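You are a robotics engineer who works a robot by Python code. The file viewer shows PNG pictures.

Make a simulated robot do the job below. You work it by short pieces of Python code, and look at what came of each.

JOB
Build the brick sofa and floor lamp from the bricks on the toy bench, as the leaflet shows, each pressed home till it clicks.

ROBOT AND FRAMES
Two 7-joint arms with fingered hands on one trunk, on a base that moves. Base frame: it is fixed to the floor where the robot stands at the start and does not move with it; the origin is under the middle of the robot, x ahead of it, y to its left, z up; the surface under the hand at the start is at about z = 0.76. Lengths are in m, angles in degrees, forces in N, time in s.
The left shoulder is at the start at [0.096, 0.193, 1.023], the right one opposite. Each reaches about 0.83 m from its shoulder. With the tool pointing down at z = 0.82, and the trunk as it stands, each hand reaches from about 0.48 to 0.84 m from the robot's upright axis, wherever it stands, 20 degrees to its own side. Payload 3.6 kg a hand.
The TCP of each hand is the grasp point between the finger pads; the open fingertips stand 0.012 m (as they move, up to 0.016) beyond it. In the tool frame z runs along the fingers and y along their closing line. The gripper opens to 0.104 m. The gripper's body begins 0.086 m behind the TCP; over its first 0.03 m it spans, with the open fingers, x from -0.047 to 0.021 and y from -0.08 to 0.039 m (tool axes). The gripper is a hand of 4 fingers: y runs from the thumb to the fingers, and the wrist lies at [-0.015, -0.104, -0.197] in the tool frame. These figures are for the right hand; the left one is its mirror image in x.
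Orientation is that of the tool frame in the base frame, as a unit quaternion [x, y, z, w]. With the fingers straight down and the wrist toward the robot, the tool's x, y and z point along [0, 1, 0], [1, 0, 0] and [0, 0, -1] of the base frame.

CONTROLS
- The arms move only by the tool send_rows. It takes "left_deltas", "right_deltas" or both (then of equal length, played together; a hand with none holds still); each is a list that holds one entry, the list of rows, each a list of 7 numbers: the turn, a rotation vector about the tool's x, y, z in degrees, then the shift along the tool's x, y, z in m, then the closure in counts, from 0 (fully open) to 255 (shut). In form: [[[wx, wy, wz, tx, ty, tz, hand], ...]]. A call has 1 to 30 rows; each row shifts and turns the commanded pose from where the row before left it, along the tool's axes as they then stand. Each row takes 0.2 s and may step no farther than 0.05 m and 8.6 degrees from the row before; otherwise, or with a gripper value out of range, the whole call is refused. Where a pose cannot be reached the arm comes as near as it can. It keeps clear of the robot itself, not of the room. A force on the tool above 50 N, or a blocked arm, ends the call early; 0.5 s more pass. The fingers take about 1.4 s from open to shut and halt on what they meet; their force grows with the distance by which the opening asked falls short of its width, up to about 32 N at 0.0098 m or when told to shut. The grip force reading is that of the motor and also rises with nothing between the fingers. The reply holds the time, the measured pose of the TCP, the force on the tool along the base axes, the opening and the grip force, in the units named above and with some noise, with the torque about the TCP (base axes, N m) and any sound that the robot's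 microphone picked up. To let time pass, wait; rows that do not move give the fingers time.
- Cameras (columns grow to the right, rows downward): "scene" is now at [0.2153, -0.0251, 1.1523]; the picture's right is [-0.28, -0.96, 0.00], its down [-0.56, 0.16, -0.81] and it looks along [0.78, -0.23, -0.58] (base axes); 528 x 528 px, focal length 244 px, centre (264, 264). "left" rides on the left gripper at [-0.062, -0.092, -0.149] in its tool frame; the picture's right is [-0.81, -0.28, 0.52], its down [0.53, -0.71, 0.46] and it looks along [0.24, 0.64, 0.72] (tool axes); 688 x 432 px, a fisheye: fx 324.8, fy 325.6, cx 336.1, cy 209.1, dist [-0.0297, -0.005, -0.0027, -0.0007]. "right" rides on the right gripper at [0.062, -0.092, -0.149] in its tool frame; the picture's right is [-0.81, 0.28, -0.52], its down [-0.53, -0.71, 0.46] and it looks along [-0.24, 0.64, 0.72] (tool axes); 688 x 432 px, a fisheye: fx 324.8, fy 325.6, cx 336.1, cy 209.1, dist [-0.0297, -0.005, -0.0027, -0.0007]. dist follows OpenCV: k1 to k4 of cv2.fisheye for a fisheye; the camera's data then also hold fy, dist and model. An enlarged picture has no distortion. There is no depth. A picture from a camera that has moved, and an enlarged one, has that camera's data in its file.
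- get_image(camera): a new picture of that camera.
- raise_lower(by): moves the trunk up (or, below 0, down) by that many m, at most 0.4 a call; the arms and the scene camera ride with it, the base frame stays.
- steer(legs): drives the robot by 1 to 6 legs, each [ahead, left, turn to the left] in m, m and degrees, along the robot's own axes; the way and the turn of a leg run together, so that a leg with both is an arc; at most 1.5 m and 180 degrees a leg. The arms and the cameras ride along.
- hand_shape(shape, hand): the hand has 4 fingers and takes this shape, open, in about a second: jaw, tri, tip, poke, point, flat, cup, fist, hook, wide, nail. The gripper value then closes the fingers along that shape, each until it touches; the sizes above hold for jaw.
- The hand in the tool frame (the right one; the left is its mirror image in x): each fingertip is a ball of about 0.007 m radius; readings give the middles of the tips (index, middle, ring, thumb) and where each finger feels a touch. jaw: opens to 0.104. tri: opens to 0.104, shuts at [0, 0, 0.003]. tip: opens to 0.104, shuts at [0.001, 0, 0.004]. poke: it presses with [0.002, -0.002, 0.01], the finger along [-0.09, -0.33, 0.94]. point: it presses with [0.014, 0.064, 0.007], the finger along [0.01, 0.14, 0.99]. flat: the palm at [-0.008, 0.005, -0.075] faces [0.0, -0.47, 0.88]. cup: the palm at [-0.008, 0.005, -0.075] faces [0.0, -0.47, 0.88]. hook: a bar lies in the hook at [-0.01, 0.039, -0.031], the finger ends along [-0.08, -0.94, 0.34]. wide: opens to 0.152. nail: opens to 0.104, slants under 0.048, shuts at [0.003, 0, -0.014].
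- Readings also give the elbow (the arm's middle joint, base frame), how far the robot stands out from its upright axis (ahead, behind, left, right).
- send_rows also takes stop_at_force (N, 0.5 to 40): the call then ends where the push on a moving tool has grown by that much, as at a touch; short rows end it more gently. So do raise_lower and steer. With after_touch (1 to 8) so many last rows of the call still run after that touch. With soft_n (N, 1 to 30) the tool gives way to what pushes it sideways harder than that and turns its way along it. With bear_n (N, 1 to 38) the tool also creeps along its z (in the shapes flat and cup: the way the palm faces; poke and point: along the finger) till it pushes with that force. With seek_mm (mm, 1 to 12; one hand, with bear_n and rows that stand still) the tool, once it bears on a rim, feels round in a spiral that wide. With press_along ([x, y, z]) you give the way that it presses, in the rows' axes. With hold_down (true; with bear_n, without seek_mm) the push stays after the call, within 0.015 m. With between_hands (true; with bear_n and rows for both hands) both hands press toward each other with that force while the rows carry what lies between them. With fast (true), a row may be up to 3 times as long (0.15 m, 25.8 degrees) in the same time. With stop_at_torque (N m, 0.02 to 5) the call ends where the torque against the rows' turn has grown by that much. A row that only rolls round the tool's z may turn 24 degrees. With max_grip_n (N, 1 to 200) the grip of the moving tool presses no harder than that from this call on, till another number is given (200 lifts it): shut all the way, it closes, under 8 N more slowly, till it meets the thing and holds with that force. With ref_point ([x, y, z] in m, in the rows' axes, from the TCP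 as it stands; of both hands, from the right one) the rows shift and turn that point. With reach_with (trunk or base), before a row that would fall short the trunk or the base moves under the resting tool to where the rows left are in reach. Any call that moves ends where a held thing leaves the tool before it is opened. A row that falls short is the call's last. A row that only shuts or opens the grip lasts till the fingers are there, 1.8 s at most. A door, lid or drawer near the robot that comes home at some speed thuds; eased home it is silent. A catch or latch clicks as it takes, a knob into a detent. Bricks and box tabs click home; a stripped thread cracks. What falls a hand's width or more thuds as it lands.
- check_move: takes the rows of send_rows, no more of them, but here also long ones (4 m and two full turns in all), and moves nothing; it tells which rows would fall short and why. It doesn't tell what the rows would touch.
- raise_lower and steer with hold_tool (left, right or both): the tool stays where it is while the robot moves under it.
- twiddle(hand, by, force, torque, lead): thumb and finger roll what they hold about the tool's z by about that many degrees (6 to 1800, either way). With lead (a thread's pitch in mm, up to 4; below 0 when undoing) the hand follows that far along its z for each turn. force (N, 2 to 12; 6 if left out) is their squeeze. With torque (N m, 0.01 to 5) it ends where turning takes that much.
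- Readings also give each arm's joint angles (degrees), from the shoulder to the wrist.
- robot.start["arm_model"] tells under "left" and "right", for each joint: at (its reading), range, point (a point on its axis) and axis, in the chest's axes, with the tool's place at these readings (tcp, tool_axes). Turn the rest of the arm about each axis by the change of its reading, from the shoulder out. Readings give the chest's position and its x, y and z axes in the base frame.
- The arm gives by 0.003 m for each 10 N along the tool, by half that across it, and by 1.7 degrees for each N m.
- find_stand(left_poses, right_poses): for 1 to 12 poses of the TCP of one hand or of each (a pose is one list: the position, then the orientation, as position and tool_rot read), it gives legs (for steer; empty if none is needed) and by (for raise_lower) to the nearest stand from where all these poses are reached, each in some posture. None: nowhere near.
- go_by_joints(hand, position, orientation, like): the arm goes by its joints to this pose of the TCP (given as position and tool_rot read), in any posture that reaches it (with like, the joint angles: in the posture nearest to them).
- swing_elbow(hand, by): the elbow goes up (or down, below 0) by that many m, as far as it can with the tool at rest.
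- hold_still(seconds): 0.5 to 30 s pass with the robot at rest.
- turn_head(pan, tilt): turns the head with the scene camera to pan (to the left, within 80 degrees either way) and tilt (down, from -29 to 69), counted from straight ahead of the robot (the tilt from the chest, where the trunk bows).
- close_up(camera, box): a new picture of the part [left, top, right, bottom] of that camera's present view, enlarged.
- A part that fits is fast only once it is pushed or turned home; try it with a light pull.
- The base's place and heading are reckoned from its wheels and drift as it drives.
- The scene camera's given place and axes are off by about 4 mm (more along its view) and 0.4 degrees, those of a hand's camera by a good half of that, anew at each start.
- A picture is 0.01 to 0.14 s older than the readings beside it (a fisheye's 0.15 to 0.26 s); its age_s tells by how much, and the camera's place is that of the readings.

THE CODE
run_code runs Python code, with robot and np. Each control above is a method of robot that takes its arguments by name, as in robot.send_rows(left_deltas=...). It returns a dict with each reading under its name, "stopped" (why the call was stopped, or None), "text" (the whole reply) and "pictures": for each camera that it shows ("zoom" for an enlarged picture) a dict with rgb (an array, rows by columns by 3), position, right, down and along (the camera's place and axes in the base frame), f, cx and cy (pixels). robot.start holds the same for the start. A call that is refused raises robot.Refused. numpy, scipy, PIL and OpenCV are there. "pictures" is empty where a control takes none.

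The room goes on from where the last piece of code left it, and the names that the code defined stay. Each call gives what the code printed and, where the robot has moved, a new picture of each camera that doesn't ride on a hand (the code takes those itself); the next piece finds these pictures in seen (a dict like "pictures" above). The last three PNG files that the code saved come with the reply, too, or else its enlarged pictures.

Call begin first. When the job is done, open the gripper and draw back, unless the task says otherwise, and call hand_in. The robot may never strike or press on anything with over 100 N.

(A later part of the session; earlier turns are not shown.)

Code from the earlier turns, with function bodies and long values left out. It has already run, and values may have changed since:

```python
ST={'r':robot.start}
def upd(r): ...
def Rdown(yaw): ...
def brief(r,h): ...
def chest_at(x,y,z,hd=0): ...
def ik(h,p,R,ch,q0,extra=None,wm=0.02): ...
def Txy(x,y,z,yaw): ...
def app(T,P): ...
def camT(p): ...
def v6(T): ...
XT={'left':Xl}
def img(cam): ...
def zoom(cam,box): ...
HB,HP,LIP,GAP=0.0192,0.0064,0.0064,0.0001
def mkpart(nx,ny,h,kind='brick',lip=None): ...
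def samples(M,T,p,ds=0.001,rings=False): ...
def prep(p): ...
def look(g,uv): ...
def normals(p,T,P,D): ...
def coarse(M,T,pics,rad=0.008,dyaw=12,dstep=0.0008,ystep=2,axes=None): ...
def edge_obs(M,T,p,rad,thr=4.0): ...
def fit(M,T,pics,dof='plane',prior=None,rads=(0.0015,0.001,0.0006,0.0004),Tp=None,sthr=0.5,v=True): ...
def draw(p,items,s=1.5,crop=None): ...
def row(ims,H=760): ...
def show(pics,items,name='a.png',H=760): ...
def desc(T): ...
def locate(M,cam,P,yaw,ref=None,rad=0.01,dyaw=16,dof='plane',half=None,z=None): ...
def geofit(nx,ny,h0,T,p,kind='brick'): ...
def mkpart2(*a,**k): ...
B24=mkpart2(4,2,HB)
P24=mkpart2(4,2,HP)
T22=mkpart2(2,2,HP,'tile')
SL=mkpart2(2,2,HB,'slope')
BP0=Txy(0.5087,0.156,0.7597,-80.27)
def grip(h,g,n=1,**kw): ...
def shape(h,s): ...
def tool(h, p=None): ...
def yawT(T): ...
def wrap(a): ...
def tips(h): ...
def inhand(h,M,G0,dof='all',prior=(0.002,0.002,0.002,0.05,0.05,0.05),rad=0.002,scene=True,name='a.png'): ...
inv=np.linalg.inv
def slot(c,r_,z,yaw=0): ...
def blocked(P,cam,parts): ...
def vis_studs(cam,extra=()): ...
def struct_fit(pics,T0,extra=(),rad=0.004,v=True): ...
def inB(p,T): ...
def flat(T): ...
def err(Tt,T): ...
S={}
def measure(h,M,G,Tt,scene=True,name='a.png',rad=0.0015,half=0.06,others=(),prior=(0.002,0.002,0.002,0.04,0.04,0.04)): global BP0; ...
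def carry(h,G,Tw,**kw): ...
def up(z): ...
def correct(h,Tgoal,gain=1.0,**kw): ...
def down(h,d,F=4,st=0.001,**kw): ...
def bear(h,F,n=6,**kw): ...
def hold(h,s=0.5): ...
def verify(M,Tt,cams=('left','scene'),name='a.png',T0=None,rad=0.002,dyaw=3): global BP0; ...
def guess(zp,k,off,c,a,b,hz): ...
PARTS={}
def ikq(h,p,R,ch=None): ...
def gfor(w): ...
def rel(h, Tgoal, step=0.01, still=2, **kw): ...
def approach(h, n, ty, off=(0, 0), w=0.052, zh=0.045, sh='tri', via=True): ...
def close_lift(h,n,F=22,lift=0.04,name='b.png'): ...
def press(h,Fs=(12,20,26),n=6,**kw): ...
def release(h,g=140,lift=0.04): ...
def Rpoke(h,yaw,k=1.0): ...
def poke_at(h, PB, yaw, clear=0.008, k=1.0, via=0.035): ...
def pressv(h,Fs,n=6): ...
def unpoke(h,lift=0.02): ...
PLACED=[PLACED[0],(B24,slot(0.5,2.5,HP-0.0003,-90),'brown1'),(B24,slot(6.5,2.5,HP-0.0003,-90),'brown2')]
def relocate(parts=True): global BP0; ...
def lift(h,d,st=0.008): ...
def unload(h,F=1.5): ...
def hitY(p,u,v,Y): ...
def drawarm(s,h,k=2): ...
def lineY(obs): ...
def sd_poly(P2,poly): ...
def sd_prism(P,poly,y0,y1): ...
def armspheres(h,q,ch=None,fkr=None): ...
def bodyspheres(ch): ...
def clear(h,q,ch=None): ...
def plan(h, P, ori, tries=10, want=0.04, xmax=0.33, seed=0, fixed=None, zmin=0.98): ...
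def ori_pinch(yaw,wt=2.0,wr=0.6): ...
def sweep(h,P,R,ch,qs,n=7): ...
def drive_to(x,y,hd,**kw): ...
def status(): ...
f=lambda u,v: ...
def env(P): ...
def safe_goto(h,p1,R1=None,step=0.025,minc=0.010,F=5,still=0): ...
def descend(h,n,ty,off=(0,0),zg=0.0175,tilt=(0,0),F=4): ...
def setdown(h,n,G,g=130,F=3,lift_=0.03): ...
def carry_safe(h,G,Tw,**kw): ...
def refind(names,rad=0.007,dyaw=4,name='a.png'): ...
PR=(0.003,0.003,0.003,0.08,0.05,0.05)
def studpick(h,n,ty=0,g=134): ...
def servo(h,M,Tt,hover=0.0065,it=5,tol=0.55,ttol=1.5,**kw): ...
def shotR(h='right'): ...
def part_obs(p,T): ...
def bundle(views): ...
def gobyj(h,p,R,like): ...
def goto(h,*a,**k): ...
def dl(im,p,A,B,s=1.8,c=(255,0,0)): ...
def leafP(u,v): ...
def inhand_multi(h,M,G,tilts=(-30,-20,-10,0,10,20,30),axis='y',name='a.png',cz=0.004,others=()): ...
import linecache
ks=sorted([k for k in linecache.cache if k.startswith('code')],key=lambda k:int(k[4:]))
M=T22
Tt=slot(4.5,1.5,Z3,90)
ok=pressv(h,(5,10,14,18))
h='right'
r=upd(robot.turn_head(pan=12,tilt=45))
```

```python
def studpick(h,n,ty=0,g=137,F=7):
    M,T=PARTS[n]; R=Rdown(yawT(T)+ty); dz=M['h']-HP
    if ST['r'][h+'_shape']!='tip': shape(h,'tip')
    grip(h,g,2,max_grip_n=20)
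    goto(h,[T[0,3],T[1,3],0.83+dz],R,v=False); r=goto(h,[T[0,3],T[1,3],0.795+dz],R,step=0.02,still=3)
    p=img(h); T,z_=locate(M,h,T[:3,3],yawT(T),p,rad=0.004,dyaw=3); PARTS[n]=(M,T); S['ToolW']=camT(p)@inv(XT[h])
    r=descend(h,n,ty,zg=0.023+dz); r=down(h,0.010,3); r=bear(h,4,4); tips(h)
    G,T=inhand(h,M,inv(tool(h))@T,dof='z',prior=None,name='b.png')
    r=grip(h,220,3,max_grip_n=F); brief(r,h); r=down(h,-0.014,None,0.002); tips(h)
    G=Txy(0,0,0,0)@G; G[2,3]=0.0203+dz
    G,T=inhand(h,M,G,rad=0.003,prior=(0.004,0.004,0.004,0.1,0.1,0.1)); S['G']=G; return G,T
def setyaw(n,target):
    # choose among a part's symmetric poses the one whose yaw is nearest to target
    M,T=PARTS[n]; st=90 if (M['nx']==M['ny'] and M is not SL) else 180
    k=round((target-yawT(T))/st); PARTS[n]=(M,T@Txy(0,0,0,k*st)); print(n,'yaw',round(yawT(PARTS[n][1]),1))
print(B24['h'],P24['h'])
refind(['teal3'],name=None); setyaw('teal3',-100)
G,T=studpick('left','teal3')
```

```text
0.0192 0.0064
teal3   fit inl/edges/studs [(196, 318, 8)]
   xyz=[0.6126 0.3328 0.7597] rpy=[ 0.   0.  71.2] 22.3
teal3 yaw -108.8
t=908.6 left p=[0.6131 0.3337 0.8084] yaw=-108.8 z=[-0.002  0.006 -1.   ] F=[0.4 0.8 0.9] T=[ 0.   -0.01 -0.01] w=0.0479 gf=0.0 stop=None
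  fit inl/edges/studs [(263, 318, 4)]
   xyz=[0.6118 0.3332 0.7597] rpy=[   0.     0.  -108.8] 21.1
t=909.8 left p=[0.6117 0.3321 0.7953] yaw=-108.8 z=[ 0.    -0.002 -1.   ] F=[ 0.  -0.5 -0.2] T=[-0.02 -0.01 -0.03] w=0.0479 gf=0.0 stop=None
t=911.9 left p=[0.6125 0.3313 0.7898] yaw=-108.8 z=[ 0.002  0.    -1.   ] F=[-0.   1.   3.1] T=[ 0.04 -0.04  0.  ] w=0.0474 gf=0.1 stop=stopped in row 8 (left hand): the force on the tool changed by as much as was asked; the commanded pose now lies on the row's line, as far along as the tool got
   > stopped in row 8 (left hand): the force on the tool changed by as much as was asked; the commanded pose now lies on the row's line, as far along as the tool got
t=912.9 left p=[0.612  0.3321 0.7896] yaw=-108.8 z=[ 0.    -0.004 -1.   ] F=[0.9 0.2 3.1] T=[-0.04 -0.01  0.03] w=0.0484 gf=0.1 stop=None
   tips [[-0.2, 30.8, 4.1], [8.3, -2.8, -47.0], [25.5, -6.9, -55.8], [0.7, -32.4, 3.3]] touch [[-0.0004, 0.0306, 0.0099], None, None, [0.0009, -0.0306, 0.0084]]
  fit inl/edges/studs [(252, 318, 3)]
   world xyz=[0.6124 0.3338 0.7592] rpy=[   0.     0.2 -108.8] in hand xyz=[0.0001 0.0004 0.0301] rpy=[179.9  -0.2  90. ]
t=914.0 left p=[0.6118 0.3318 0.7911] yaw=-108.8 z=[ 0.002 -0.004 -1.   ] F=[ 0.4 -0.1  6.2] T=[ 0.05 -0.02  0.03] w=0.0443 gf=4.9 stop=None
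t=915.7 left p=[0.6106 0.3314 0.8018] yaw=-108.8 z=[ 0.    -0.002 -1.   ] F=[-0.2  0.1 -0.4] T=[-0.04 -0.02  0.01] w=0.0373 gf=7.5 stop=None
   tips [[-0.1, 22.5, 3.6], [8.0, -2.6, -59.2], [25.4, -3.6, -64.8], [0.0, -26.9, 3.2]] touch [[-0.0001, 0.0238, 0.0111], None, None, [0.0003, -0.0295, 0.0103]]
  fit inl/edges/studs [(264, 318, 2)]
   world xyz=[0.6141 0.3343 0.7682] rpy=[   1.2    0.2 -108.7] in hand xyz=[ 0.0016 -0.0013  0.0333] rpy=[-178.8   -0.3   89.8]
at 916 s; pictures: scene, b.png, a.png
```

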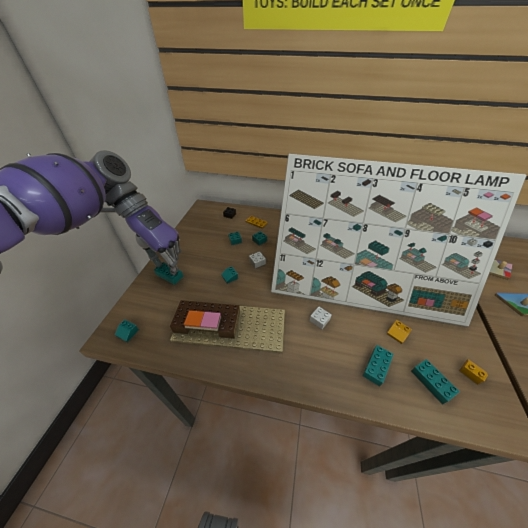

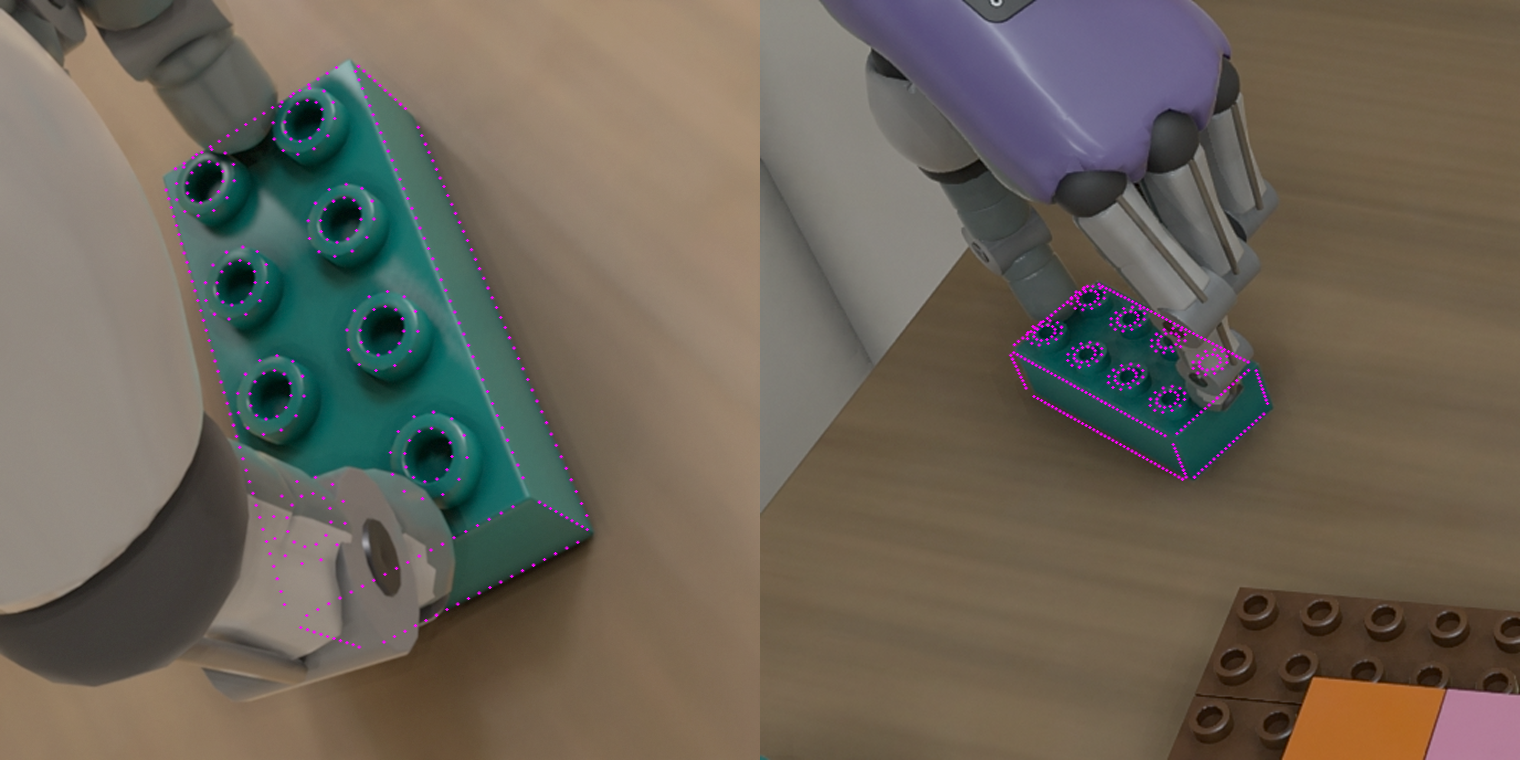

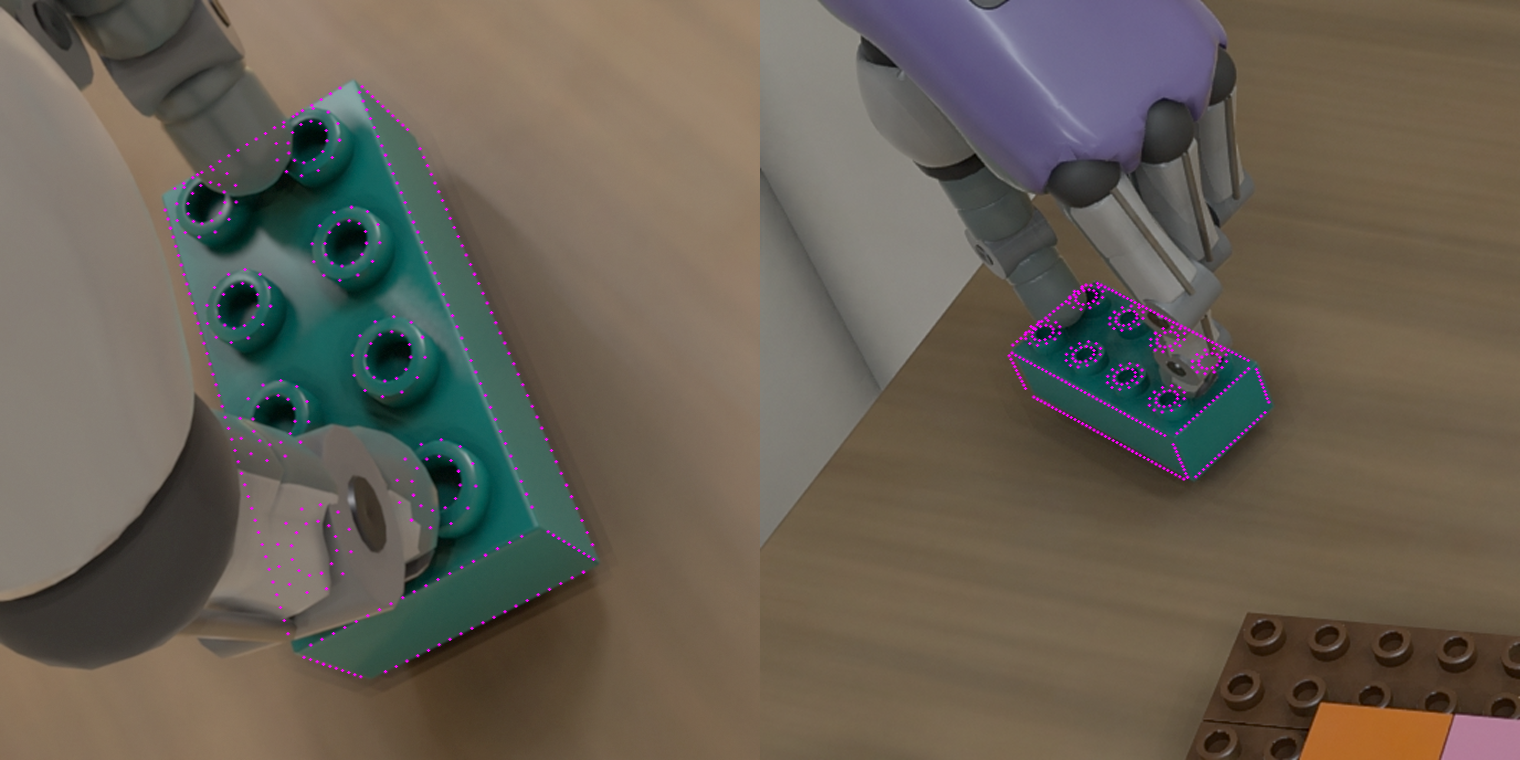

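```python
h='left'; M=B24; Z2=0.0321; Tt=slot(1.5,3.5,Z2,0)
r=down(h,-0.055,None,0.005); assert not r['stopped']
r=carry(h,G,BP0@Tt@Txy(0,0.001,0.030,0),step=0.012,ang=2); assert not r['stopped']
r=carry(h,G,BP0@Tt@Txy(0,0.001,0.019,0),step=0.006,ang=2,still=2); tips(h)
G,T=measure(h,M,G,Tt,prior=PR,name=None)
ok=servo(h,M,Txy(0,0.0008,0,0)@Tt,hover=0.0155,prior=PR,name='b.png',tol=0.5); print(ok,err(Tt,S['T']).round(2))
if ok:
    r=down(h,0.009,2.5)
    G,T=measure(h,M,S['G'],Tt,prior=PR)
```

```text
t=918.2 left p=[0.611  0.332  0.8567] yaw=-108.8 z=[ 0.    -0.002 -1.   ] F=[-0.4 -0.8  0.1] T=[ 0.03  0.   -0.03] w=0.0373 gf=6.8 stop=None
t=921.4 left p=[0.5253 0.226  0.8567] yaw=-83.8 z=[-0.018 -0.011 -1.   ] F=[0.4 0.2 0.5] T=[ 0.02 -0.01  0.  ] w=0.0373 gf=6.7 stop=None
t=922.4 left p=[0.5244 0.2264 0.8426] yaw=-83.8 z=[-0.018 -0.001 -1.   ] F=[-0.3  0.2 -0.7] T=[ 0.01 -0.03  0.  ] w=0.0373 gf=6.8 stop=None
   tips [[-0.1, 22.5, 3.6], [8.0, -2.6, -59.2], [25.4, -3.6, -64.8], [0.0, -26.9, 3.2]] touch [[0.0004, 0.0242, 0.0111], None, None, [-0.0004, -0.0293, 0.0107]]
   struct[left] studs 7/7 med 0.04 xyz=[0.5173 0.1474 0.7589] rpy=[  0.1   0.2 -83.9]
   struct[scene] studs 64/64 med 0.07 xyz=[0.5172 0.1465 0.7598] rpy=[  0.    0.1 -83.7]
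  fit inl/edges/studs [(235, 318, 3), (167, 318, 2)]
   ERR mm/deg [-1.16  2.37 17.64  0.41  0.15  0.05]  in hand xyz=[ 0.0018 -0.0014  0.0331] rpy=[-178.4   -0.2   90. ]
   struct[left] studs 5/5 med 0.06 xyz=[0.5162 0.1467 0.7578] rpy=[ -0.1   0.  -83.9]
   struct[scene] studs 64/64 med 0.06 xyz=[0.5172 0.1464 0.7598] rpy=[  0.    0.1 -83.7]
  fit inl/edges/studs [(230, 318, 3), (162, 318, 3)]
   ERR mm/deg [-0.66  0.56 15.65  0.52 -0.28 -0.19]  in hand xyz=[ 0.0021 -0.0009  0.0342] rpy=[-178.4    0.3   90.2]
   struct[left] studs 5/6 med 0.08 xyz=[0.5161 0.1493 0.7624] rpy=[ -0.    0.2 -84. ]
   struct[scene] studs 63/63 med 0.06 xyz=[0.5172 0.1465 0.7598] rpy=[  0.    0.1 -83.7]
  fit inl/edges/studs [(231, 318, 3), (156, 318, 3)]
   ERR mm/deg [ 0.29 -0.01 15.84  0.16  0.13 -0.04]  in hand xyz=[ 0.0016 -0.0016  0.0328] rpy=[-178.3   -0.2   90. ]
True [ 0.29  0.79 15.84  0.16  0.13 -0.04]
t=926.0 left p=[0.5246 0.2243 0.8305] yaw=-83.8 z=[-0.028 -0.004 -1.   ] F=[-0.  -0.2 -0.4] T=[-0.03 -0.01 -0.03] w=0.0373 gf=7.0 stop=None
   struct[left] studs 3/3 med 0.02 xyz=[0.5154 0.1467 0.7598] rpy=[ -0.1   0.2 -83.9]
   struct[scene] studs 63/63 med 0.07 xyz=[0.5172 0.1464 0.7598] rpy=[ -0.    0.1 -83.7]
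  fit inl/edges/studs [(198, 318, 3), (148, 318, 2)]
   ERR mm/deg [ 0.62  0.35  6.45  0.01  0.24 -0.08]  in hand xyz=[ 0.0015 -0.0019  0.0324] rpy=[-178.4   -0.4   90.1]
at 926 s; pictures: scene, b.png, a.png
```

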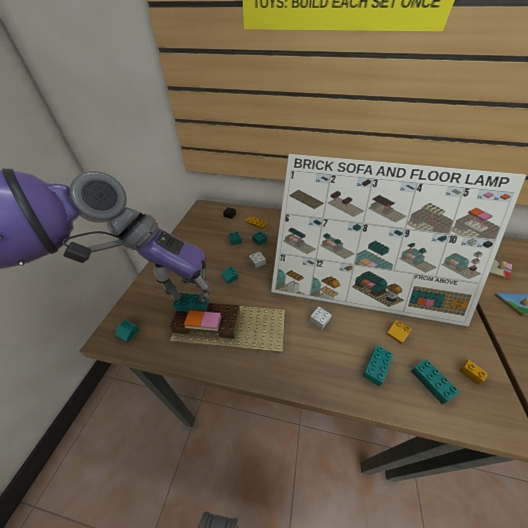

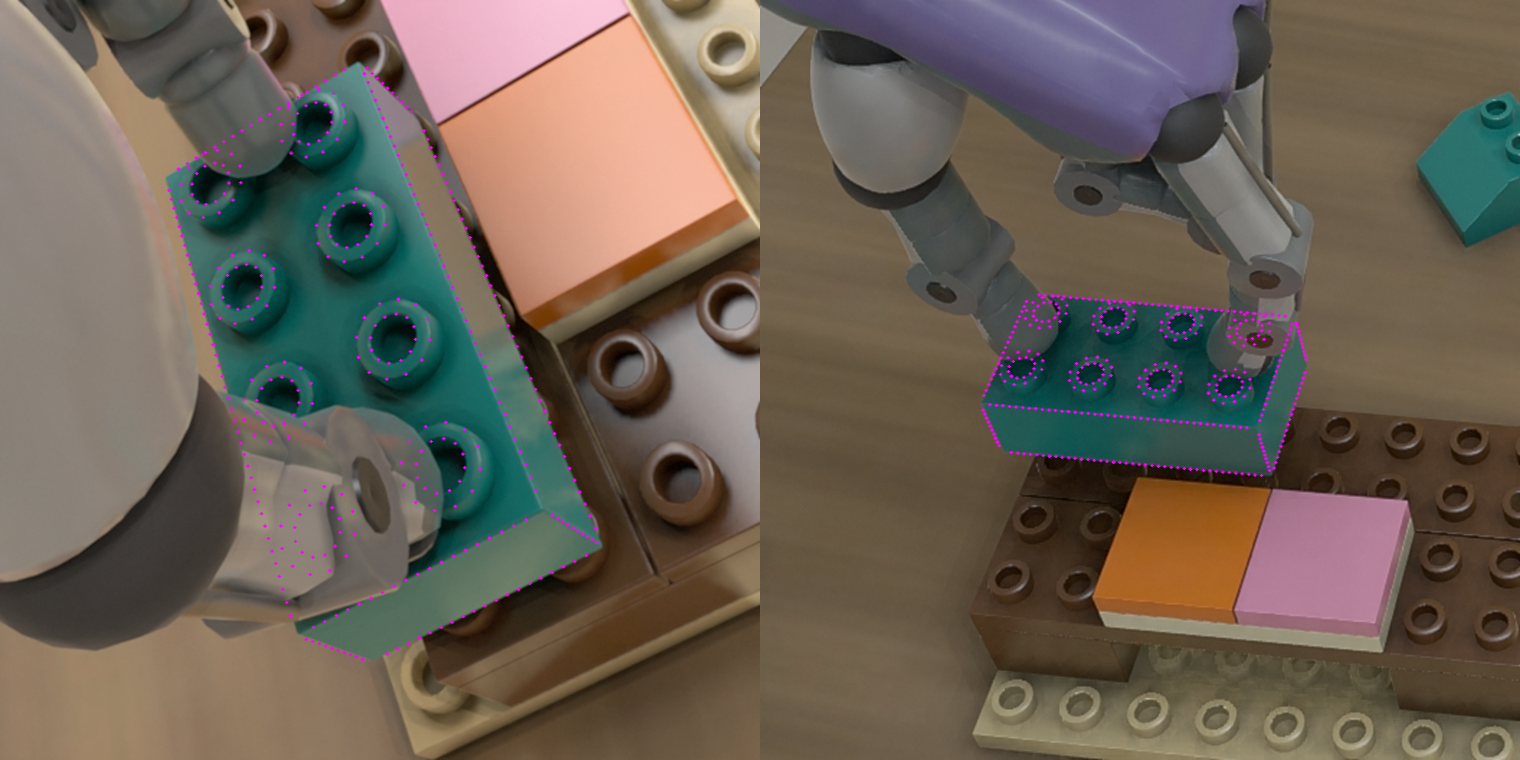

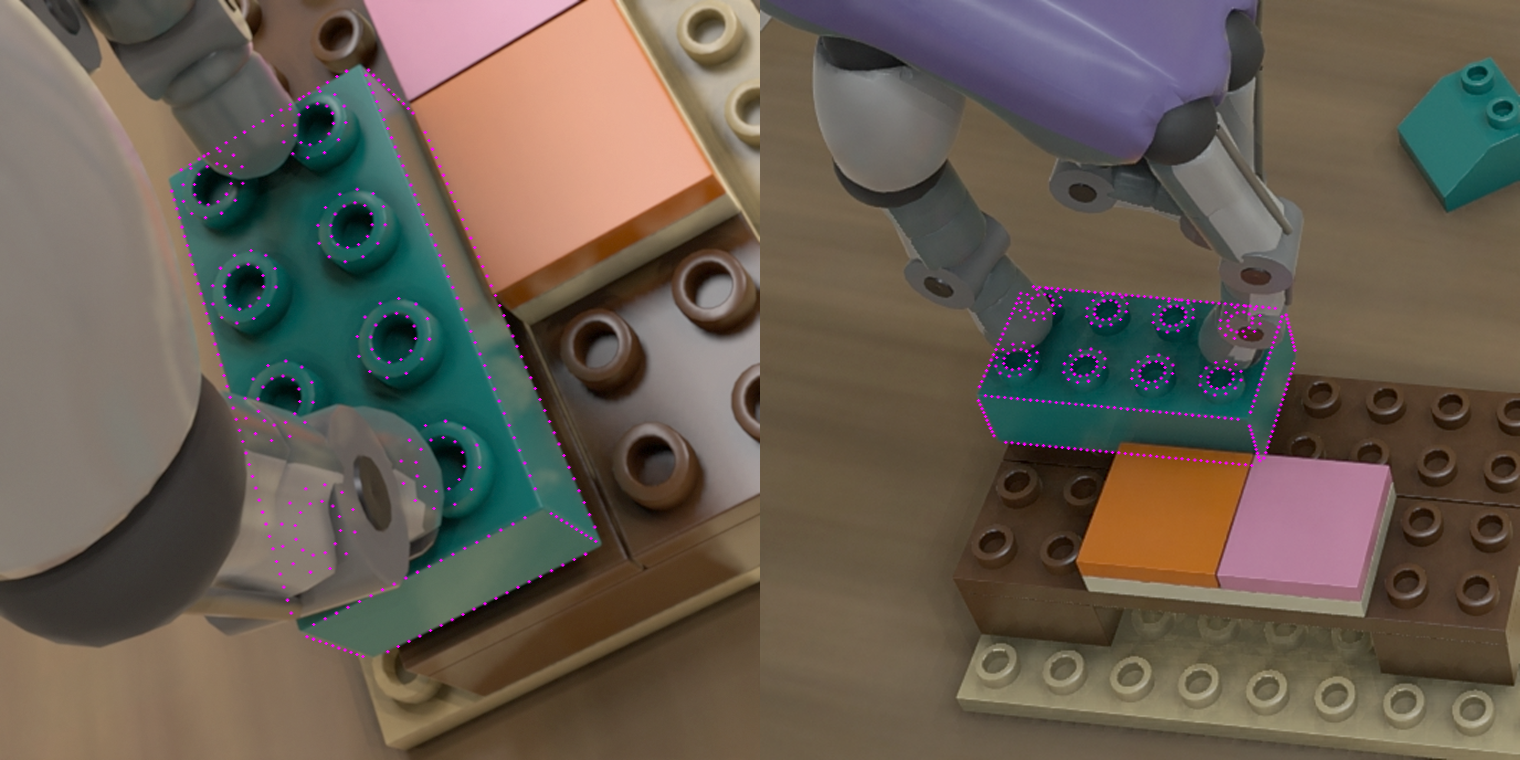

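```python
r=down(h,0.007,3)
G,T=measure(h,M,S['G'],Tt,prior=PR)
```

```text
t=927.9 left p=[0.5239 0.2248 0.8276] yaw=-83.8 z=[-0.028 -0.004 -1.   ] F=[-0.4  0.5  1.4] T=[ 0.    0.02 -0.01] w=0.0375 gf=6.7 stop=stopped in row 7 (left hand): the force on the tool changed by as much as was asked; the commanded pose now lies on the row's line, as far along as the tool got
   > stopped in row 7 (left hand): the force on the tool changed by as much as was asked; the commanded pose now lies on the row's line, as far along as the tool got
   struct[left] studs 7/7 med 0.03 xyz=[0.5172 0.1455 0.7606] rpy=[ -0.1   0.1 -83.9]
   struct[scene] studs 65/65 med 0.07 xyz=[0.5174 0.1461 0.7598] rpy=[  0.    0.  -83.8]
  fit inl/edges/studs [(221, 318, 3), (146, 318, 3)]
   ERR mm/deg [-0.08 -0.27  3.14 -0.61  0.11 -0.23]  in hand xyz=[ 0.0014 -0.0022  0.0322] rpy=[-179.1   -0.3   90.3]
at 928 s; pictures: scene, a.png
```

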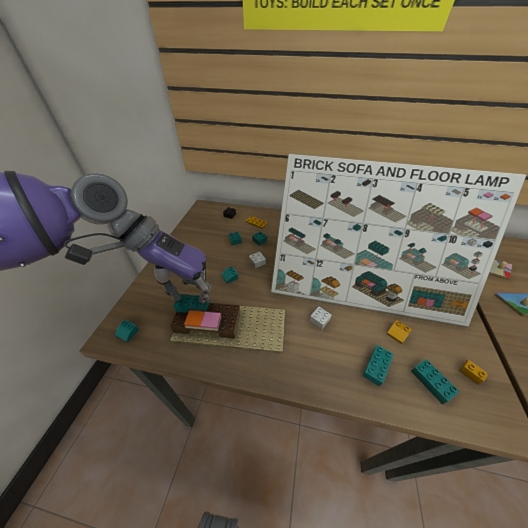

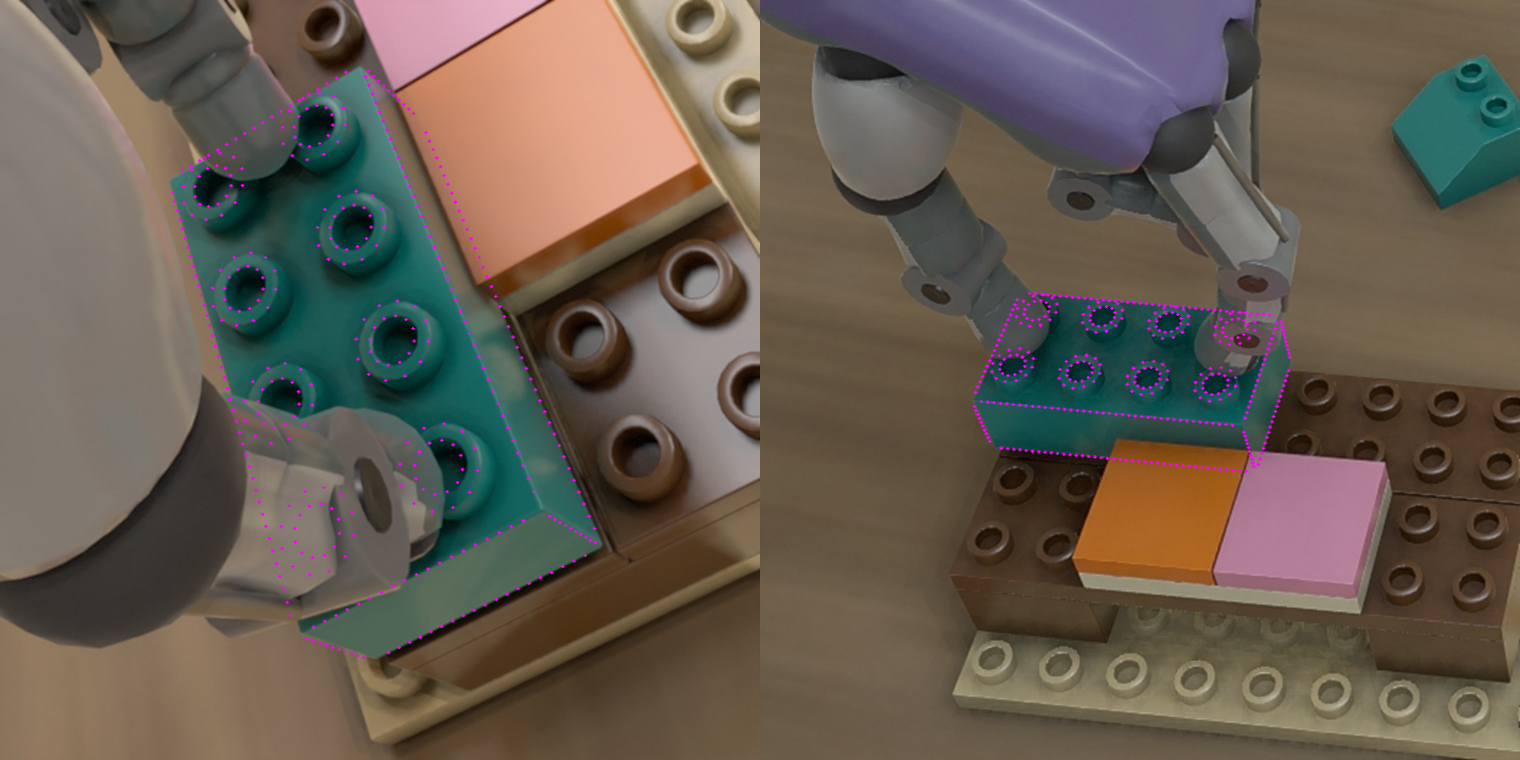

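```python
ok=pressv(h,(10,18,24,28,32)); tips(h); print(ok)
unload(h); r=down(h,-0.001,None)
r=grip(h,135,2); brief(r,h)
r=down(h,-0.008,None,0.002); r=lift(h,0.04)
T=verify(M,Tt)
```

```text
t=929.2 left p=[0.523  0.2248 0.8276] yaw=-83.8 z=[-0.026 -0.003 -1.   ] F=[-0.7  0.1  8.9] T=[ 0.07 -0.   -0.03] w=0.0378 gf=6.8 stop=None
t=930.6 left p=[0.5242 0.2245 0.8262] yaw=-83.7 z=[-0.026 -0.005 -1.   ] F=[-1.6  1.5 16.6] T=[ 0.14  0.05 -0.03] w=0.0389 gf=7.2 stop=None
t=932.0 left p=[0.5238 0.2235 0.8222] yaw=-83.7 z=[-0.024 -0.005 -1.   ] F=[-3.1  0.9 23.6] T=[ 0.23  0.1  -0.07] w=0.0397 gf=7.4 stop=None
t=933.4 left p=[0.5233 0.2239 0.8222] yaw=-83.8 z=[-0.025 -0.001 -1.   ] F=[-3.3 -0.1 27.8] T=[ 0.29  0.17 -0.05] w=0.0404 gf=7.2 stop=None
   > heard: click
   tips [[-1.2, 21.3, 3.3], [8.0, -2.6, -59.2], [25.4, -3.6, -64.8], [-0.3, -28.7, 2.9]] touch [[0.0, 0.0221, 0.0099], None, None, [-0.0014, -0.0303, 0.0095]]
True
t=934.6 left p=[0.5232 0.2251 0.824 ] yaw=-83.8 z=[-0.029 -0.002 -1.   ] F=[-0.4 -0.3  2. ] T=[ 0.04 -0.    0.01] w=0.0385 gf=7.3 stop=None
t=935.3 left p=[0.5229 0.2266 0.8239] yaw=-83.8 z=[-0.028 -0.004 -1.   ] F=[ 0.9 -0.6  2.2] T=[-0.01 -0.    0.06] w=0.0367 gf=3.1 stop=None
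t=936.4 left p=[0.5239 0.2252 0.8236] yaw=-83.8 z=[-0.028 -0.004 -1.   ] F=[0.  0.7 0.1] T=[0.04 0.02 0.05] w=0.0502 gf=0.0 stop=None
t=937.5 left p=[0.5228 0.2255 0.8316] yaw=-83.8 z=[-0.028 -0.004 -1.   ] F=[0.4 0.1 0.6] T=[ 0.01 -0.02  0.04] w=0.0495 gf=0.1 stop=None
t=939.2 left p=[0.524  0.2253 0.8698] yaw=-83.8 z=[-0.028 -0.004 -1.   ] F=[-0.  -0.2 -0.1] T=[0.   0.01 0.02] w=0.0495 gf=0.1 stop=None
   struct[left] studs 11/11 med 0.03 xyz=[0.5172 0.1467 0.76  ] rpy=[ -0.2   0.2 -83.9]
   struct[scene] studs 67/67 med 0.07 xyz=[0.5175 0.146  0.7598] rpy=[  0.    0.1 -83.8]
  fit inl/edges/studs [(205, 318, 7), (204, 318, 8)]
   VERIFY [ 0.02 -0.03 -0.35 -0.3  -0.21 -0.01]
at 939 s; pictures: scene, a.png
```

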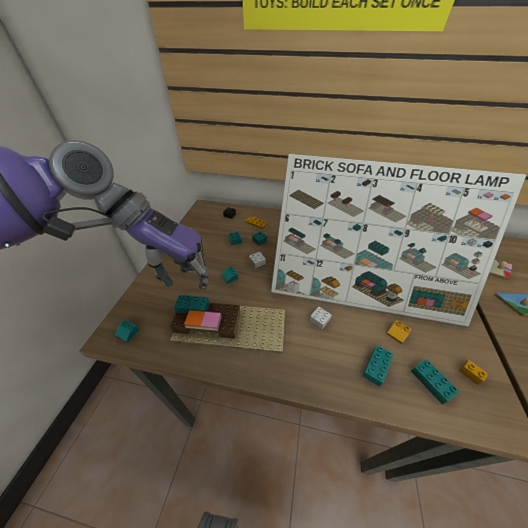

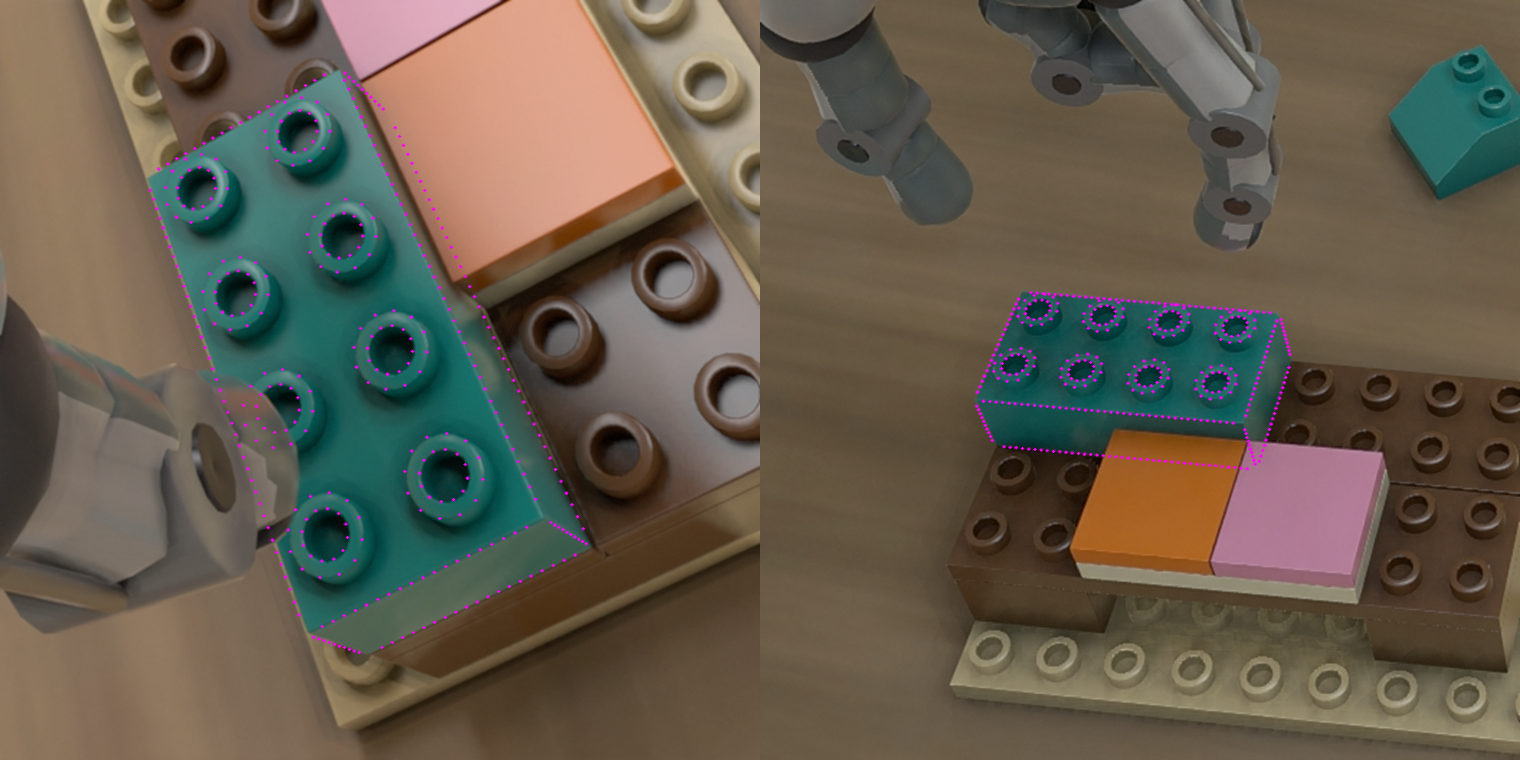

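```python
PLACED.append((B24,Tt@up(-0.0002),'teal3')); PARTS.pop('teal3')
h='left'
r=upd(robot.turn_head(pan=0,tilt=45))
refind(['teal1'],name=None); setyaw('teal1',-24)
ok=safe_goto(h,[0.50,0.05,0.87],Rdown(-50),step=0.06) and safe_goto(h,[0.492,-0.14,0.85],Rdown(-24),step=0.06); assert ok
G,T=studpick(h,'teal1')
```

```text
teal1   fit inl/edges/studs [(108, 241, 8)]
   xyz=[ 0.4914 -0.1458  0.7597] rpy=[  0.    0.  -23.8] 21.4
teal1 yaw -23.8
t=949.6 left p=[0.5003 0.0518 0.8704] yaw=-50.1 z=[-0.004 -0.    -1.   ] F=[ 0.8 -0.2 -0.4] T=[-0.01  0.   -0.01] w=0.0495 gf=0.1 stop=None
   worst (0.118, 'fing', 'leaf') q [109.2, 51.3, -82.6, 132.2, 62.0, -61.6, 34.5]
t=959.1 left p=[ 0.4926 -0.1384  0.8502] yaw=-24.1 z=[ 0.004  0.004 -1.   ] F=[-0.8  0.1  0.8] T=[0.01 0.02 0.03] w=0.0495 gf=0.1 stop=None
   worst (0.111, 'fing', 'leaf') q [107.1, 6.2, -87.1, 114.1, 39.5, -91.7, 79.6]
t=961.5 left p=[ 0.4931 -0.1467  0.8081] yaw=-24.1 z=[-0.004  0.001 -1.   ] F=[-0.6  0.1 -0.8] T=[-0.01  0.    0.02] w=0.0484 gf=0.0 stop=None
  fit inl/edges/studs [(289, 318, 7)]
   xyz=[ 0.4933 -0.1457  0.7597] rpy=[  0.    0.  -23.9] 21.9
t=962.7 left p=[ 0.4932 -0.146   0.7945] yaw=-23.5 z=[ 0.006  0.006 -1.   ] F=[-0.5  0.5 -0.8] T=[-0.05  0.01  0.01] w=0.0484 gf=0.0 stop=None
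t=964.9 left p=[ 0.4929 -0.146   0.7891] yaw=-23.4 z=[ 0.007  0.004 -1.   ] F=[-0.2  0.7  1.3] T=[0.02 0.01 0.03] w=0.0486 gf=0.1 stop=stopped in row 9 (left hand): the force on the tool changed by as much as was asked; the commanded pose now lies on the row's line, as far along as the tool got
   > stopped in row 9 (left hand): the force on the tool changed by as much as was asked; the commanded pose now lies on the row's line, as far along as the tool got
t=965.8 left p=[ 0.4927 -0.1462  0.7887] yaw=-23.6 z=[ 0.006  0.003 -1.   ] F=[-0.8  0.2  1.9] T=[0.04 0.04 0.  ] w=0.0483 gf=0.1 stop=None
   tips [[0.0, 30.6, 4.5], [7.8, -3.6, -48.0], [24.9, -6.8, -54.9], [0.2, -31.8, 3.0]] touch [[0.0005, 0.0293, 0.0095], None, None, [0.0003, -0.0294, 0.0071]]
  fit inl/edges/studs [(252, 318, 7)]
   world xyz=[ 0.4923 -0.147   0.7591] rpy=[  0.    0.1 -23.8] in hand xyz=[-0.0001  0.0001  0.0305] rpy=[179.7  -0.2  90.2]
t=966.9 left p=[ 0.4931 -0.1463  0.7893] yaw=-23.6 z=[ 0.008  0.006 -1.   ] F=[-1.2  0.7  5.1] T=[ 0.01  0.   -0.01] w=0.0435 gf=4.8 stop=None
t=968.7 left p=[ 0.4943 -0.1443  0.8011] yaw=-23.5 z=[ 0.004  0.004 -1.   ] F=[-0.1  0.2 -0.4] T=[-0.04 -0.01 -0.04] w=0.0368 gf=3.7 stop=None
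   tips [[-0.1, 24.6, 3.5], [9.0, -2.9, -53.3], [24.8, -6.3, -62.7], [0.6, -26.0, 3.2]] touch [[0.0006, 0.0251, 0.0099], None, None, [-0.0004, -0.0277, 0.0117]]
  fit inl/edges/studs [(264, 318, 3)]
   world xyz=[ 0.4942 -0.144   0.7694] rpy=[  2.9  -0.  -24. ] in hand xyz=[0.0023 0.0001 0.0336] rpy=[-177.4   -0.2   90.4]
at 969 s; pictures: scene, b.png, a.png
```

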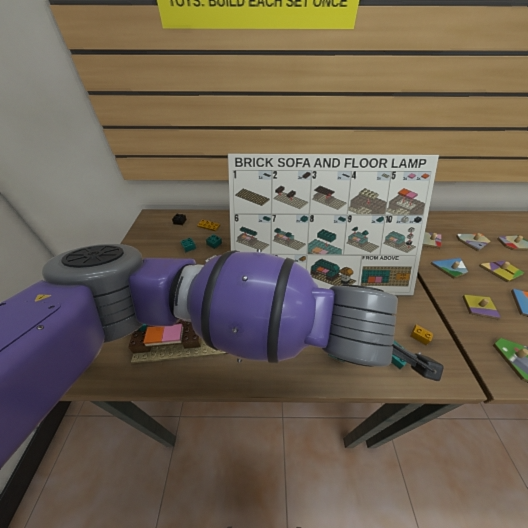

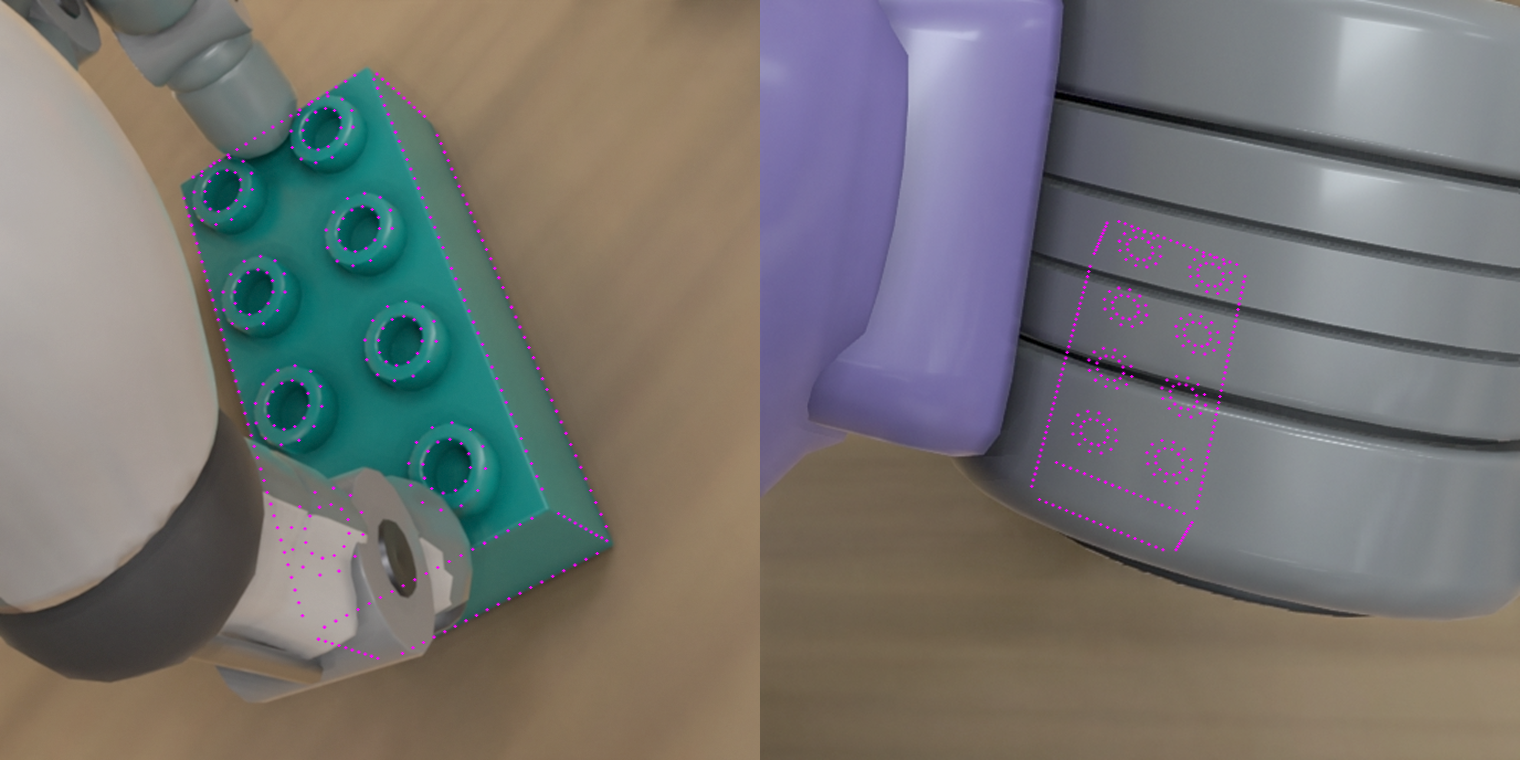

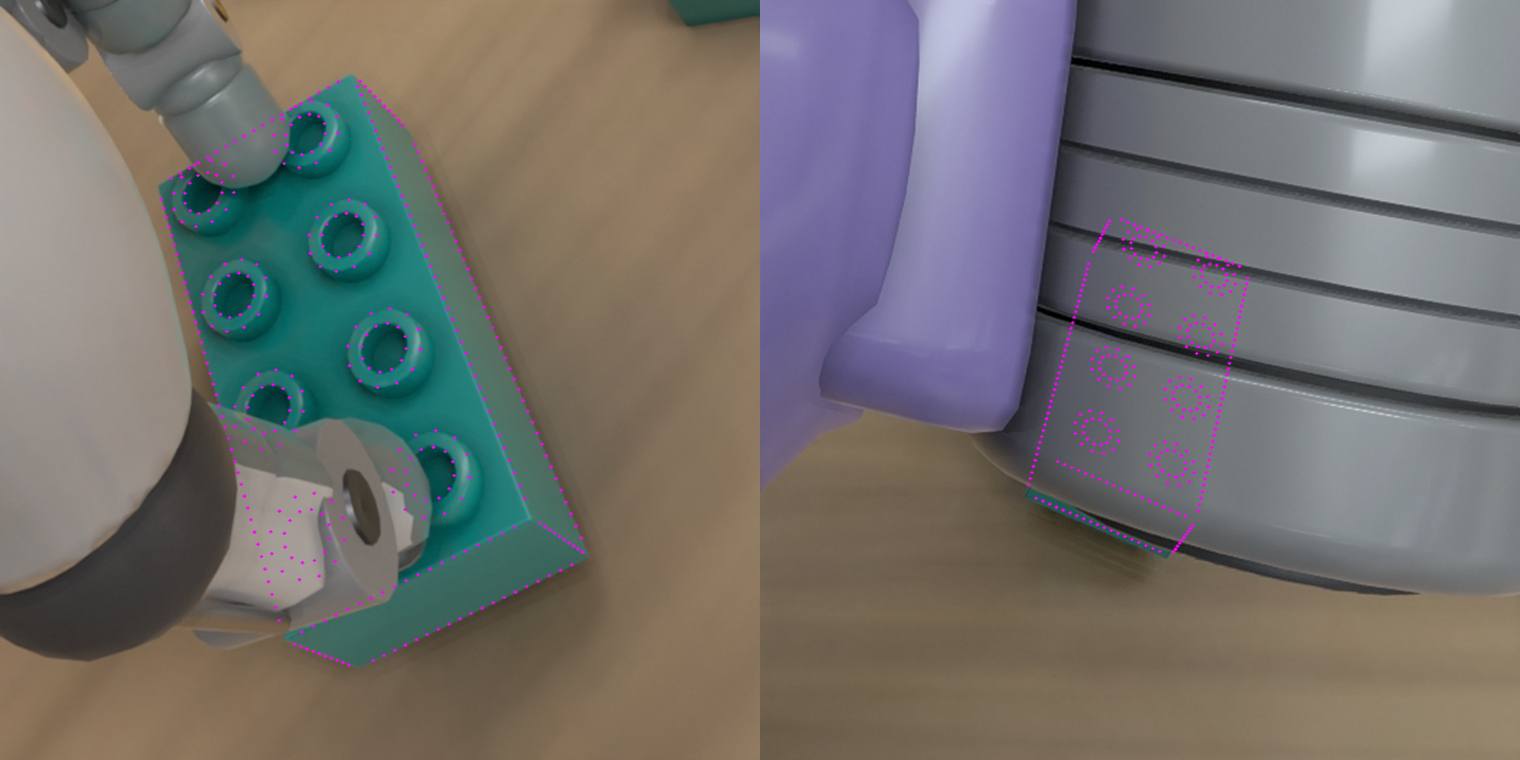

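```python
h='left'; M=B24; Tt=slot(5.5,3.5,Z2,0)
r=grip(h,220,2,max_grip_n=7.5); brief(r,h); tips(h)
r=down(h,-0.025,None,0.005); assert not r['stopped']
r=carry(h,G,Txy(0.505,0.02,0.797,-55),step=0.012,ang=2.5); assert not r['stopped']; tips(h)
r=carry(h,G,BP0@Tt@Txy(0.07,0.001,0.028,8),step=0.012,ang=2.5); assert not r['stopped']
r=upd(robot.turn_head(pan=12,tilt=45))
r=carry(h,G,BP0@Tt@Txy(0.004,0.001,0.028,0),step=0.010,ang=2,still=2); tips(h)
G,T=measure(h,M,G,Tt,prior=PR,name=None,rad=0.003)
ok=servo(h,M,Txy(0.0009,0.0008,0,0)@Tt,hover=0.022,prior=PR,name='b.png',tol=0.5); print(ok,err(Tt,S['T']).round(2))
```

```text
t=969.1 left p=[ 0.4942 -0.1444  0.8012] yaw=-23.7 z=[ 0.006  0.003 -1.   ] F=[-0.2  0.5 -0.6] T=[0.01 0.   0.03] w=0.0365 gf=4.2 stop=None
   tips [[-0.1, 24.6, 3.5], [8.7, -2.7, -55.5], [24.8, -6.3, -62.7], [0.6, -26.0, 3.2]] touch [[0.0006, 0.0251, 0.0115], None, None, [0.0005, -0.0276, 0.0117]]
t=970.4 left p=[ 0.4928 -0.1448  0.8275] yaw=-23.5 z=[ 0.006  0.003 -1.   ] F=[-0.3  0.5  0.2] T=[0.01 0.03 0.  ] w=0.0365 gf=3.7 stop=None
t=973.7 left p=[0.5042 0.0181 0.8311] yaw=-54.6 z=[-0.038 -0.034 -0.999] F=[0.2 0.3 1.3] T=[0.01 0.   0.01] w=0.038 gf=5.5 stop=None
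   tips [[-0.1, 24.6, 3.5], [9.7, -2.9, -57.0], [24.9, -4.7, -63.8], [-0.4, -26.9, 2.6]] touch [[0.0001, 0.0248, 0.0107], None, None, [0.0001, -0.0286, 0.0111]]
t=976.0 left p=[0.5414 0.095  0.8517] yaw=-75.3 z=[-0.039 -0.016 -0.999] F=[ 0.  -0.5 -0.4] T=[ 0.02 -0.01 -0.02] w=0.0367 gf=7.5 stop=None
t=979.0 left p=[0.5325 0.1576 0.8526] yaw=-83.3 z=[-0.047 -0.011 -0.999] F=[-0.8  0.2 -0.1] T=[-0.04  0.01 -0.05] w=0.0367 gf=7.8 stop=None
   tips [[-0.1, 24.6, 3.5], [9.1, -2.6, -57.4], [25.5, -3.6, -66.5], [0.0, -26.2, 3.1]] touch [[0.0002, 0.0247, 0.0112], None, None, [-0.0003, -0.0282, 0.0113]]
   struct[left] studs 33/33 med 0.06 xyz=[0.5163 0.1464 0.7593] rpy=[ -0.1  -0.  -83.8]
   struct[scene] studs 83/83 med 0.06 xyz=[0.5176 0.1459 0.7597] rpy=[  0.1   0.1 -83.8]
  fit inl/edges/studs [(183, 318, 3), (123, 318, 2)]
   ERR mm/deg [ 4.82  2.27 28.61  2.64 -0.38  0.6 ]  in hand xyz=[ 0.0023 -0.0005  0.033 ] rpy=[-175.     0.1   90. ]
   struct[left] studs 36/36 med 0.05 xyz=[0.5166 0.1456 0.7598] rpy=[ -0.3  -0.1 -83.8]
   struct[scene] studs 81/81 med 0.06 xyz=[0.5175 0.146  0.7598] rpy=[  0.1   0.1 -83.8]
  fit inl/edges/studs [(241, 318, 3), (195, 318, 2)]
   ERR mm/deg [-0.19 -0.24 22.29 -1.49  0.3  -0.31]  in hand xyz=[ 0.0022 -0.0003  0.0335] rpy=[-176.7    0.    90.2]
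   struct[left] studs 39/39 med 0.06 xyz=[0.5168 0.146  0.7596] rpy=[ -0.2  -0.1 -83.9]
   struct[scene] studs 79/79 med 0.06 xyz=[0.5176 0.146  0.7598] rpy=[  0.1   0.  -83.8]
  fit inl/edges/studs [(228, 318, 3), (184, 318, 2)]
   ERR mm/deg [-0.33 -0.21 22.25 -0.58  0.44 -0.26]  in hand xyz=[ 0.0021 -0.0003  0.0333] rpy=[-176.7   -0.1   90.2]
True [ 0.57  0.59 22.25 -0.58  0.44 -0.26]
at 981 s; pictures: scene, b.png
```

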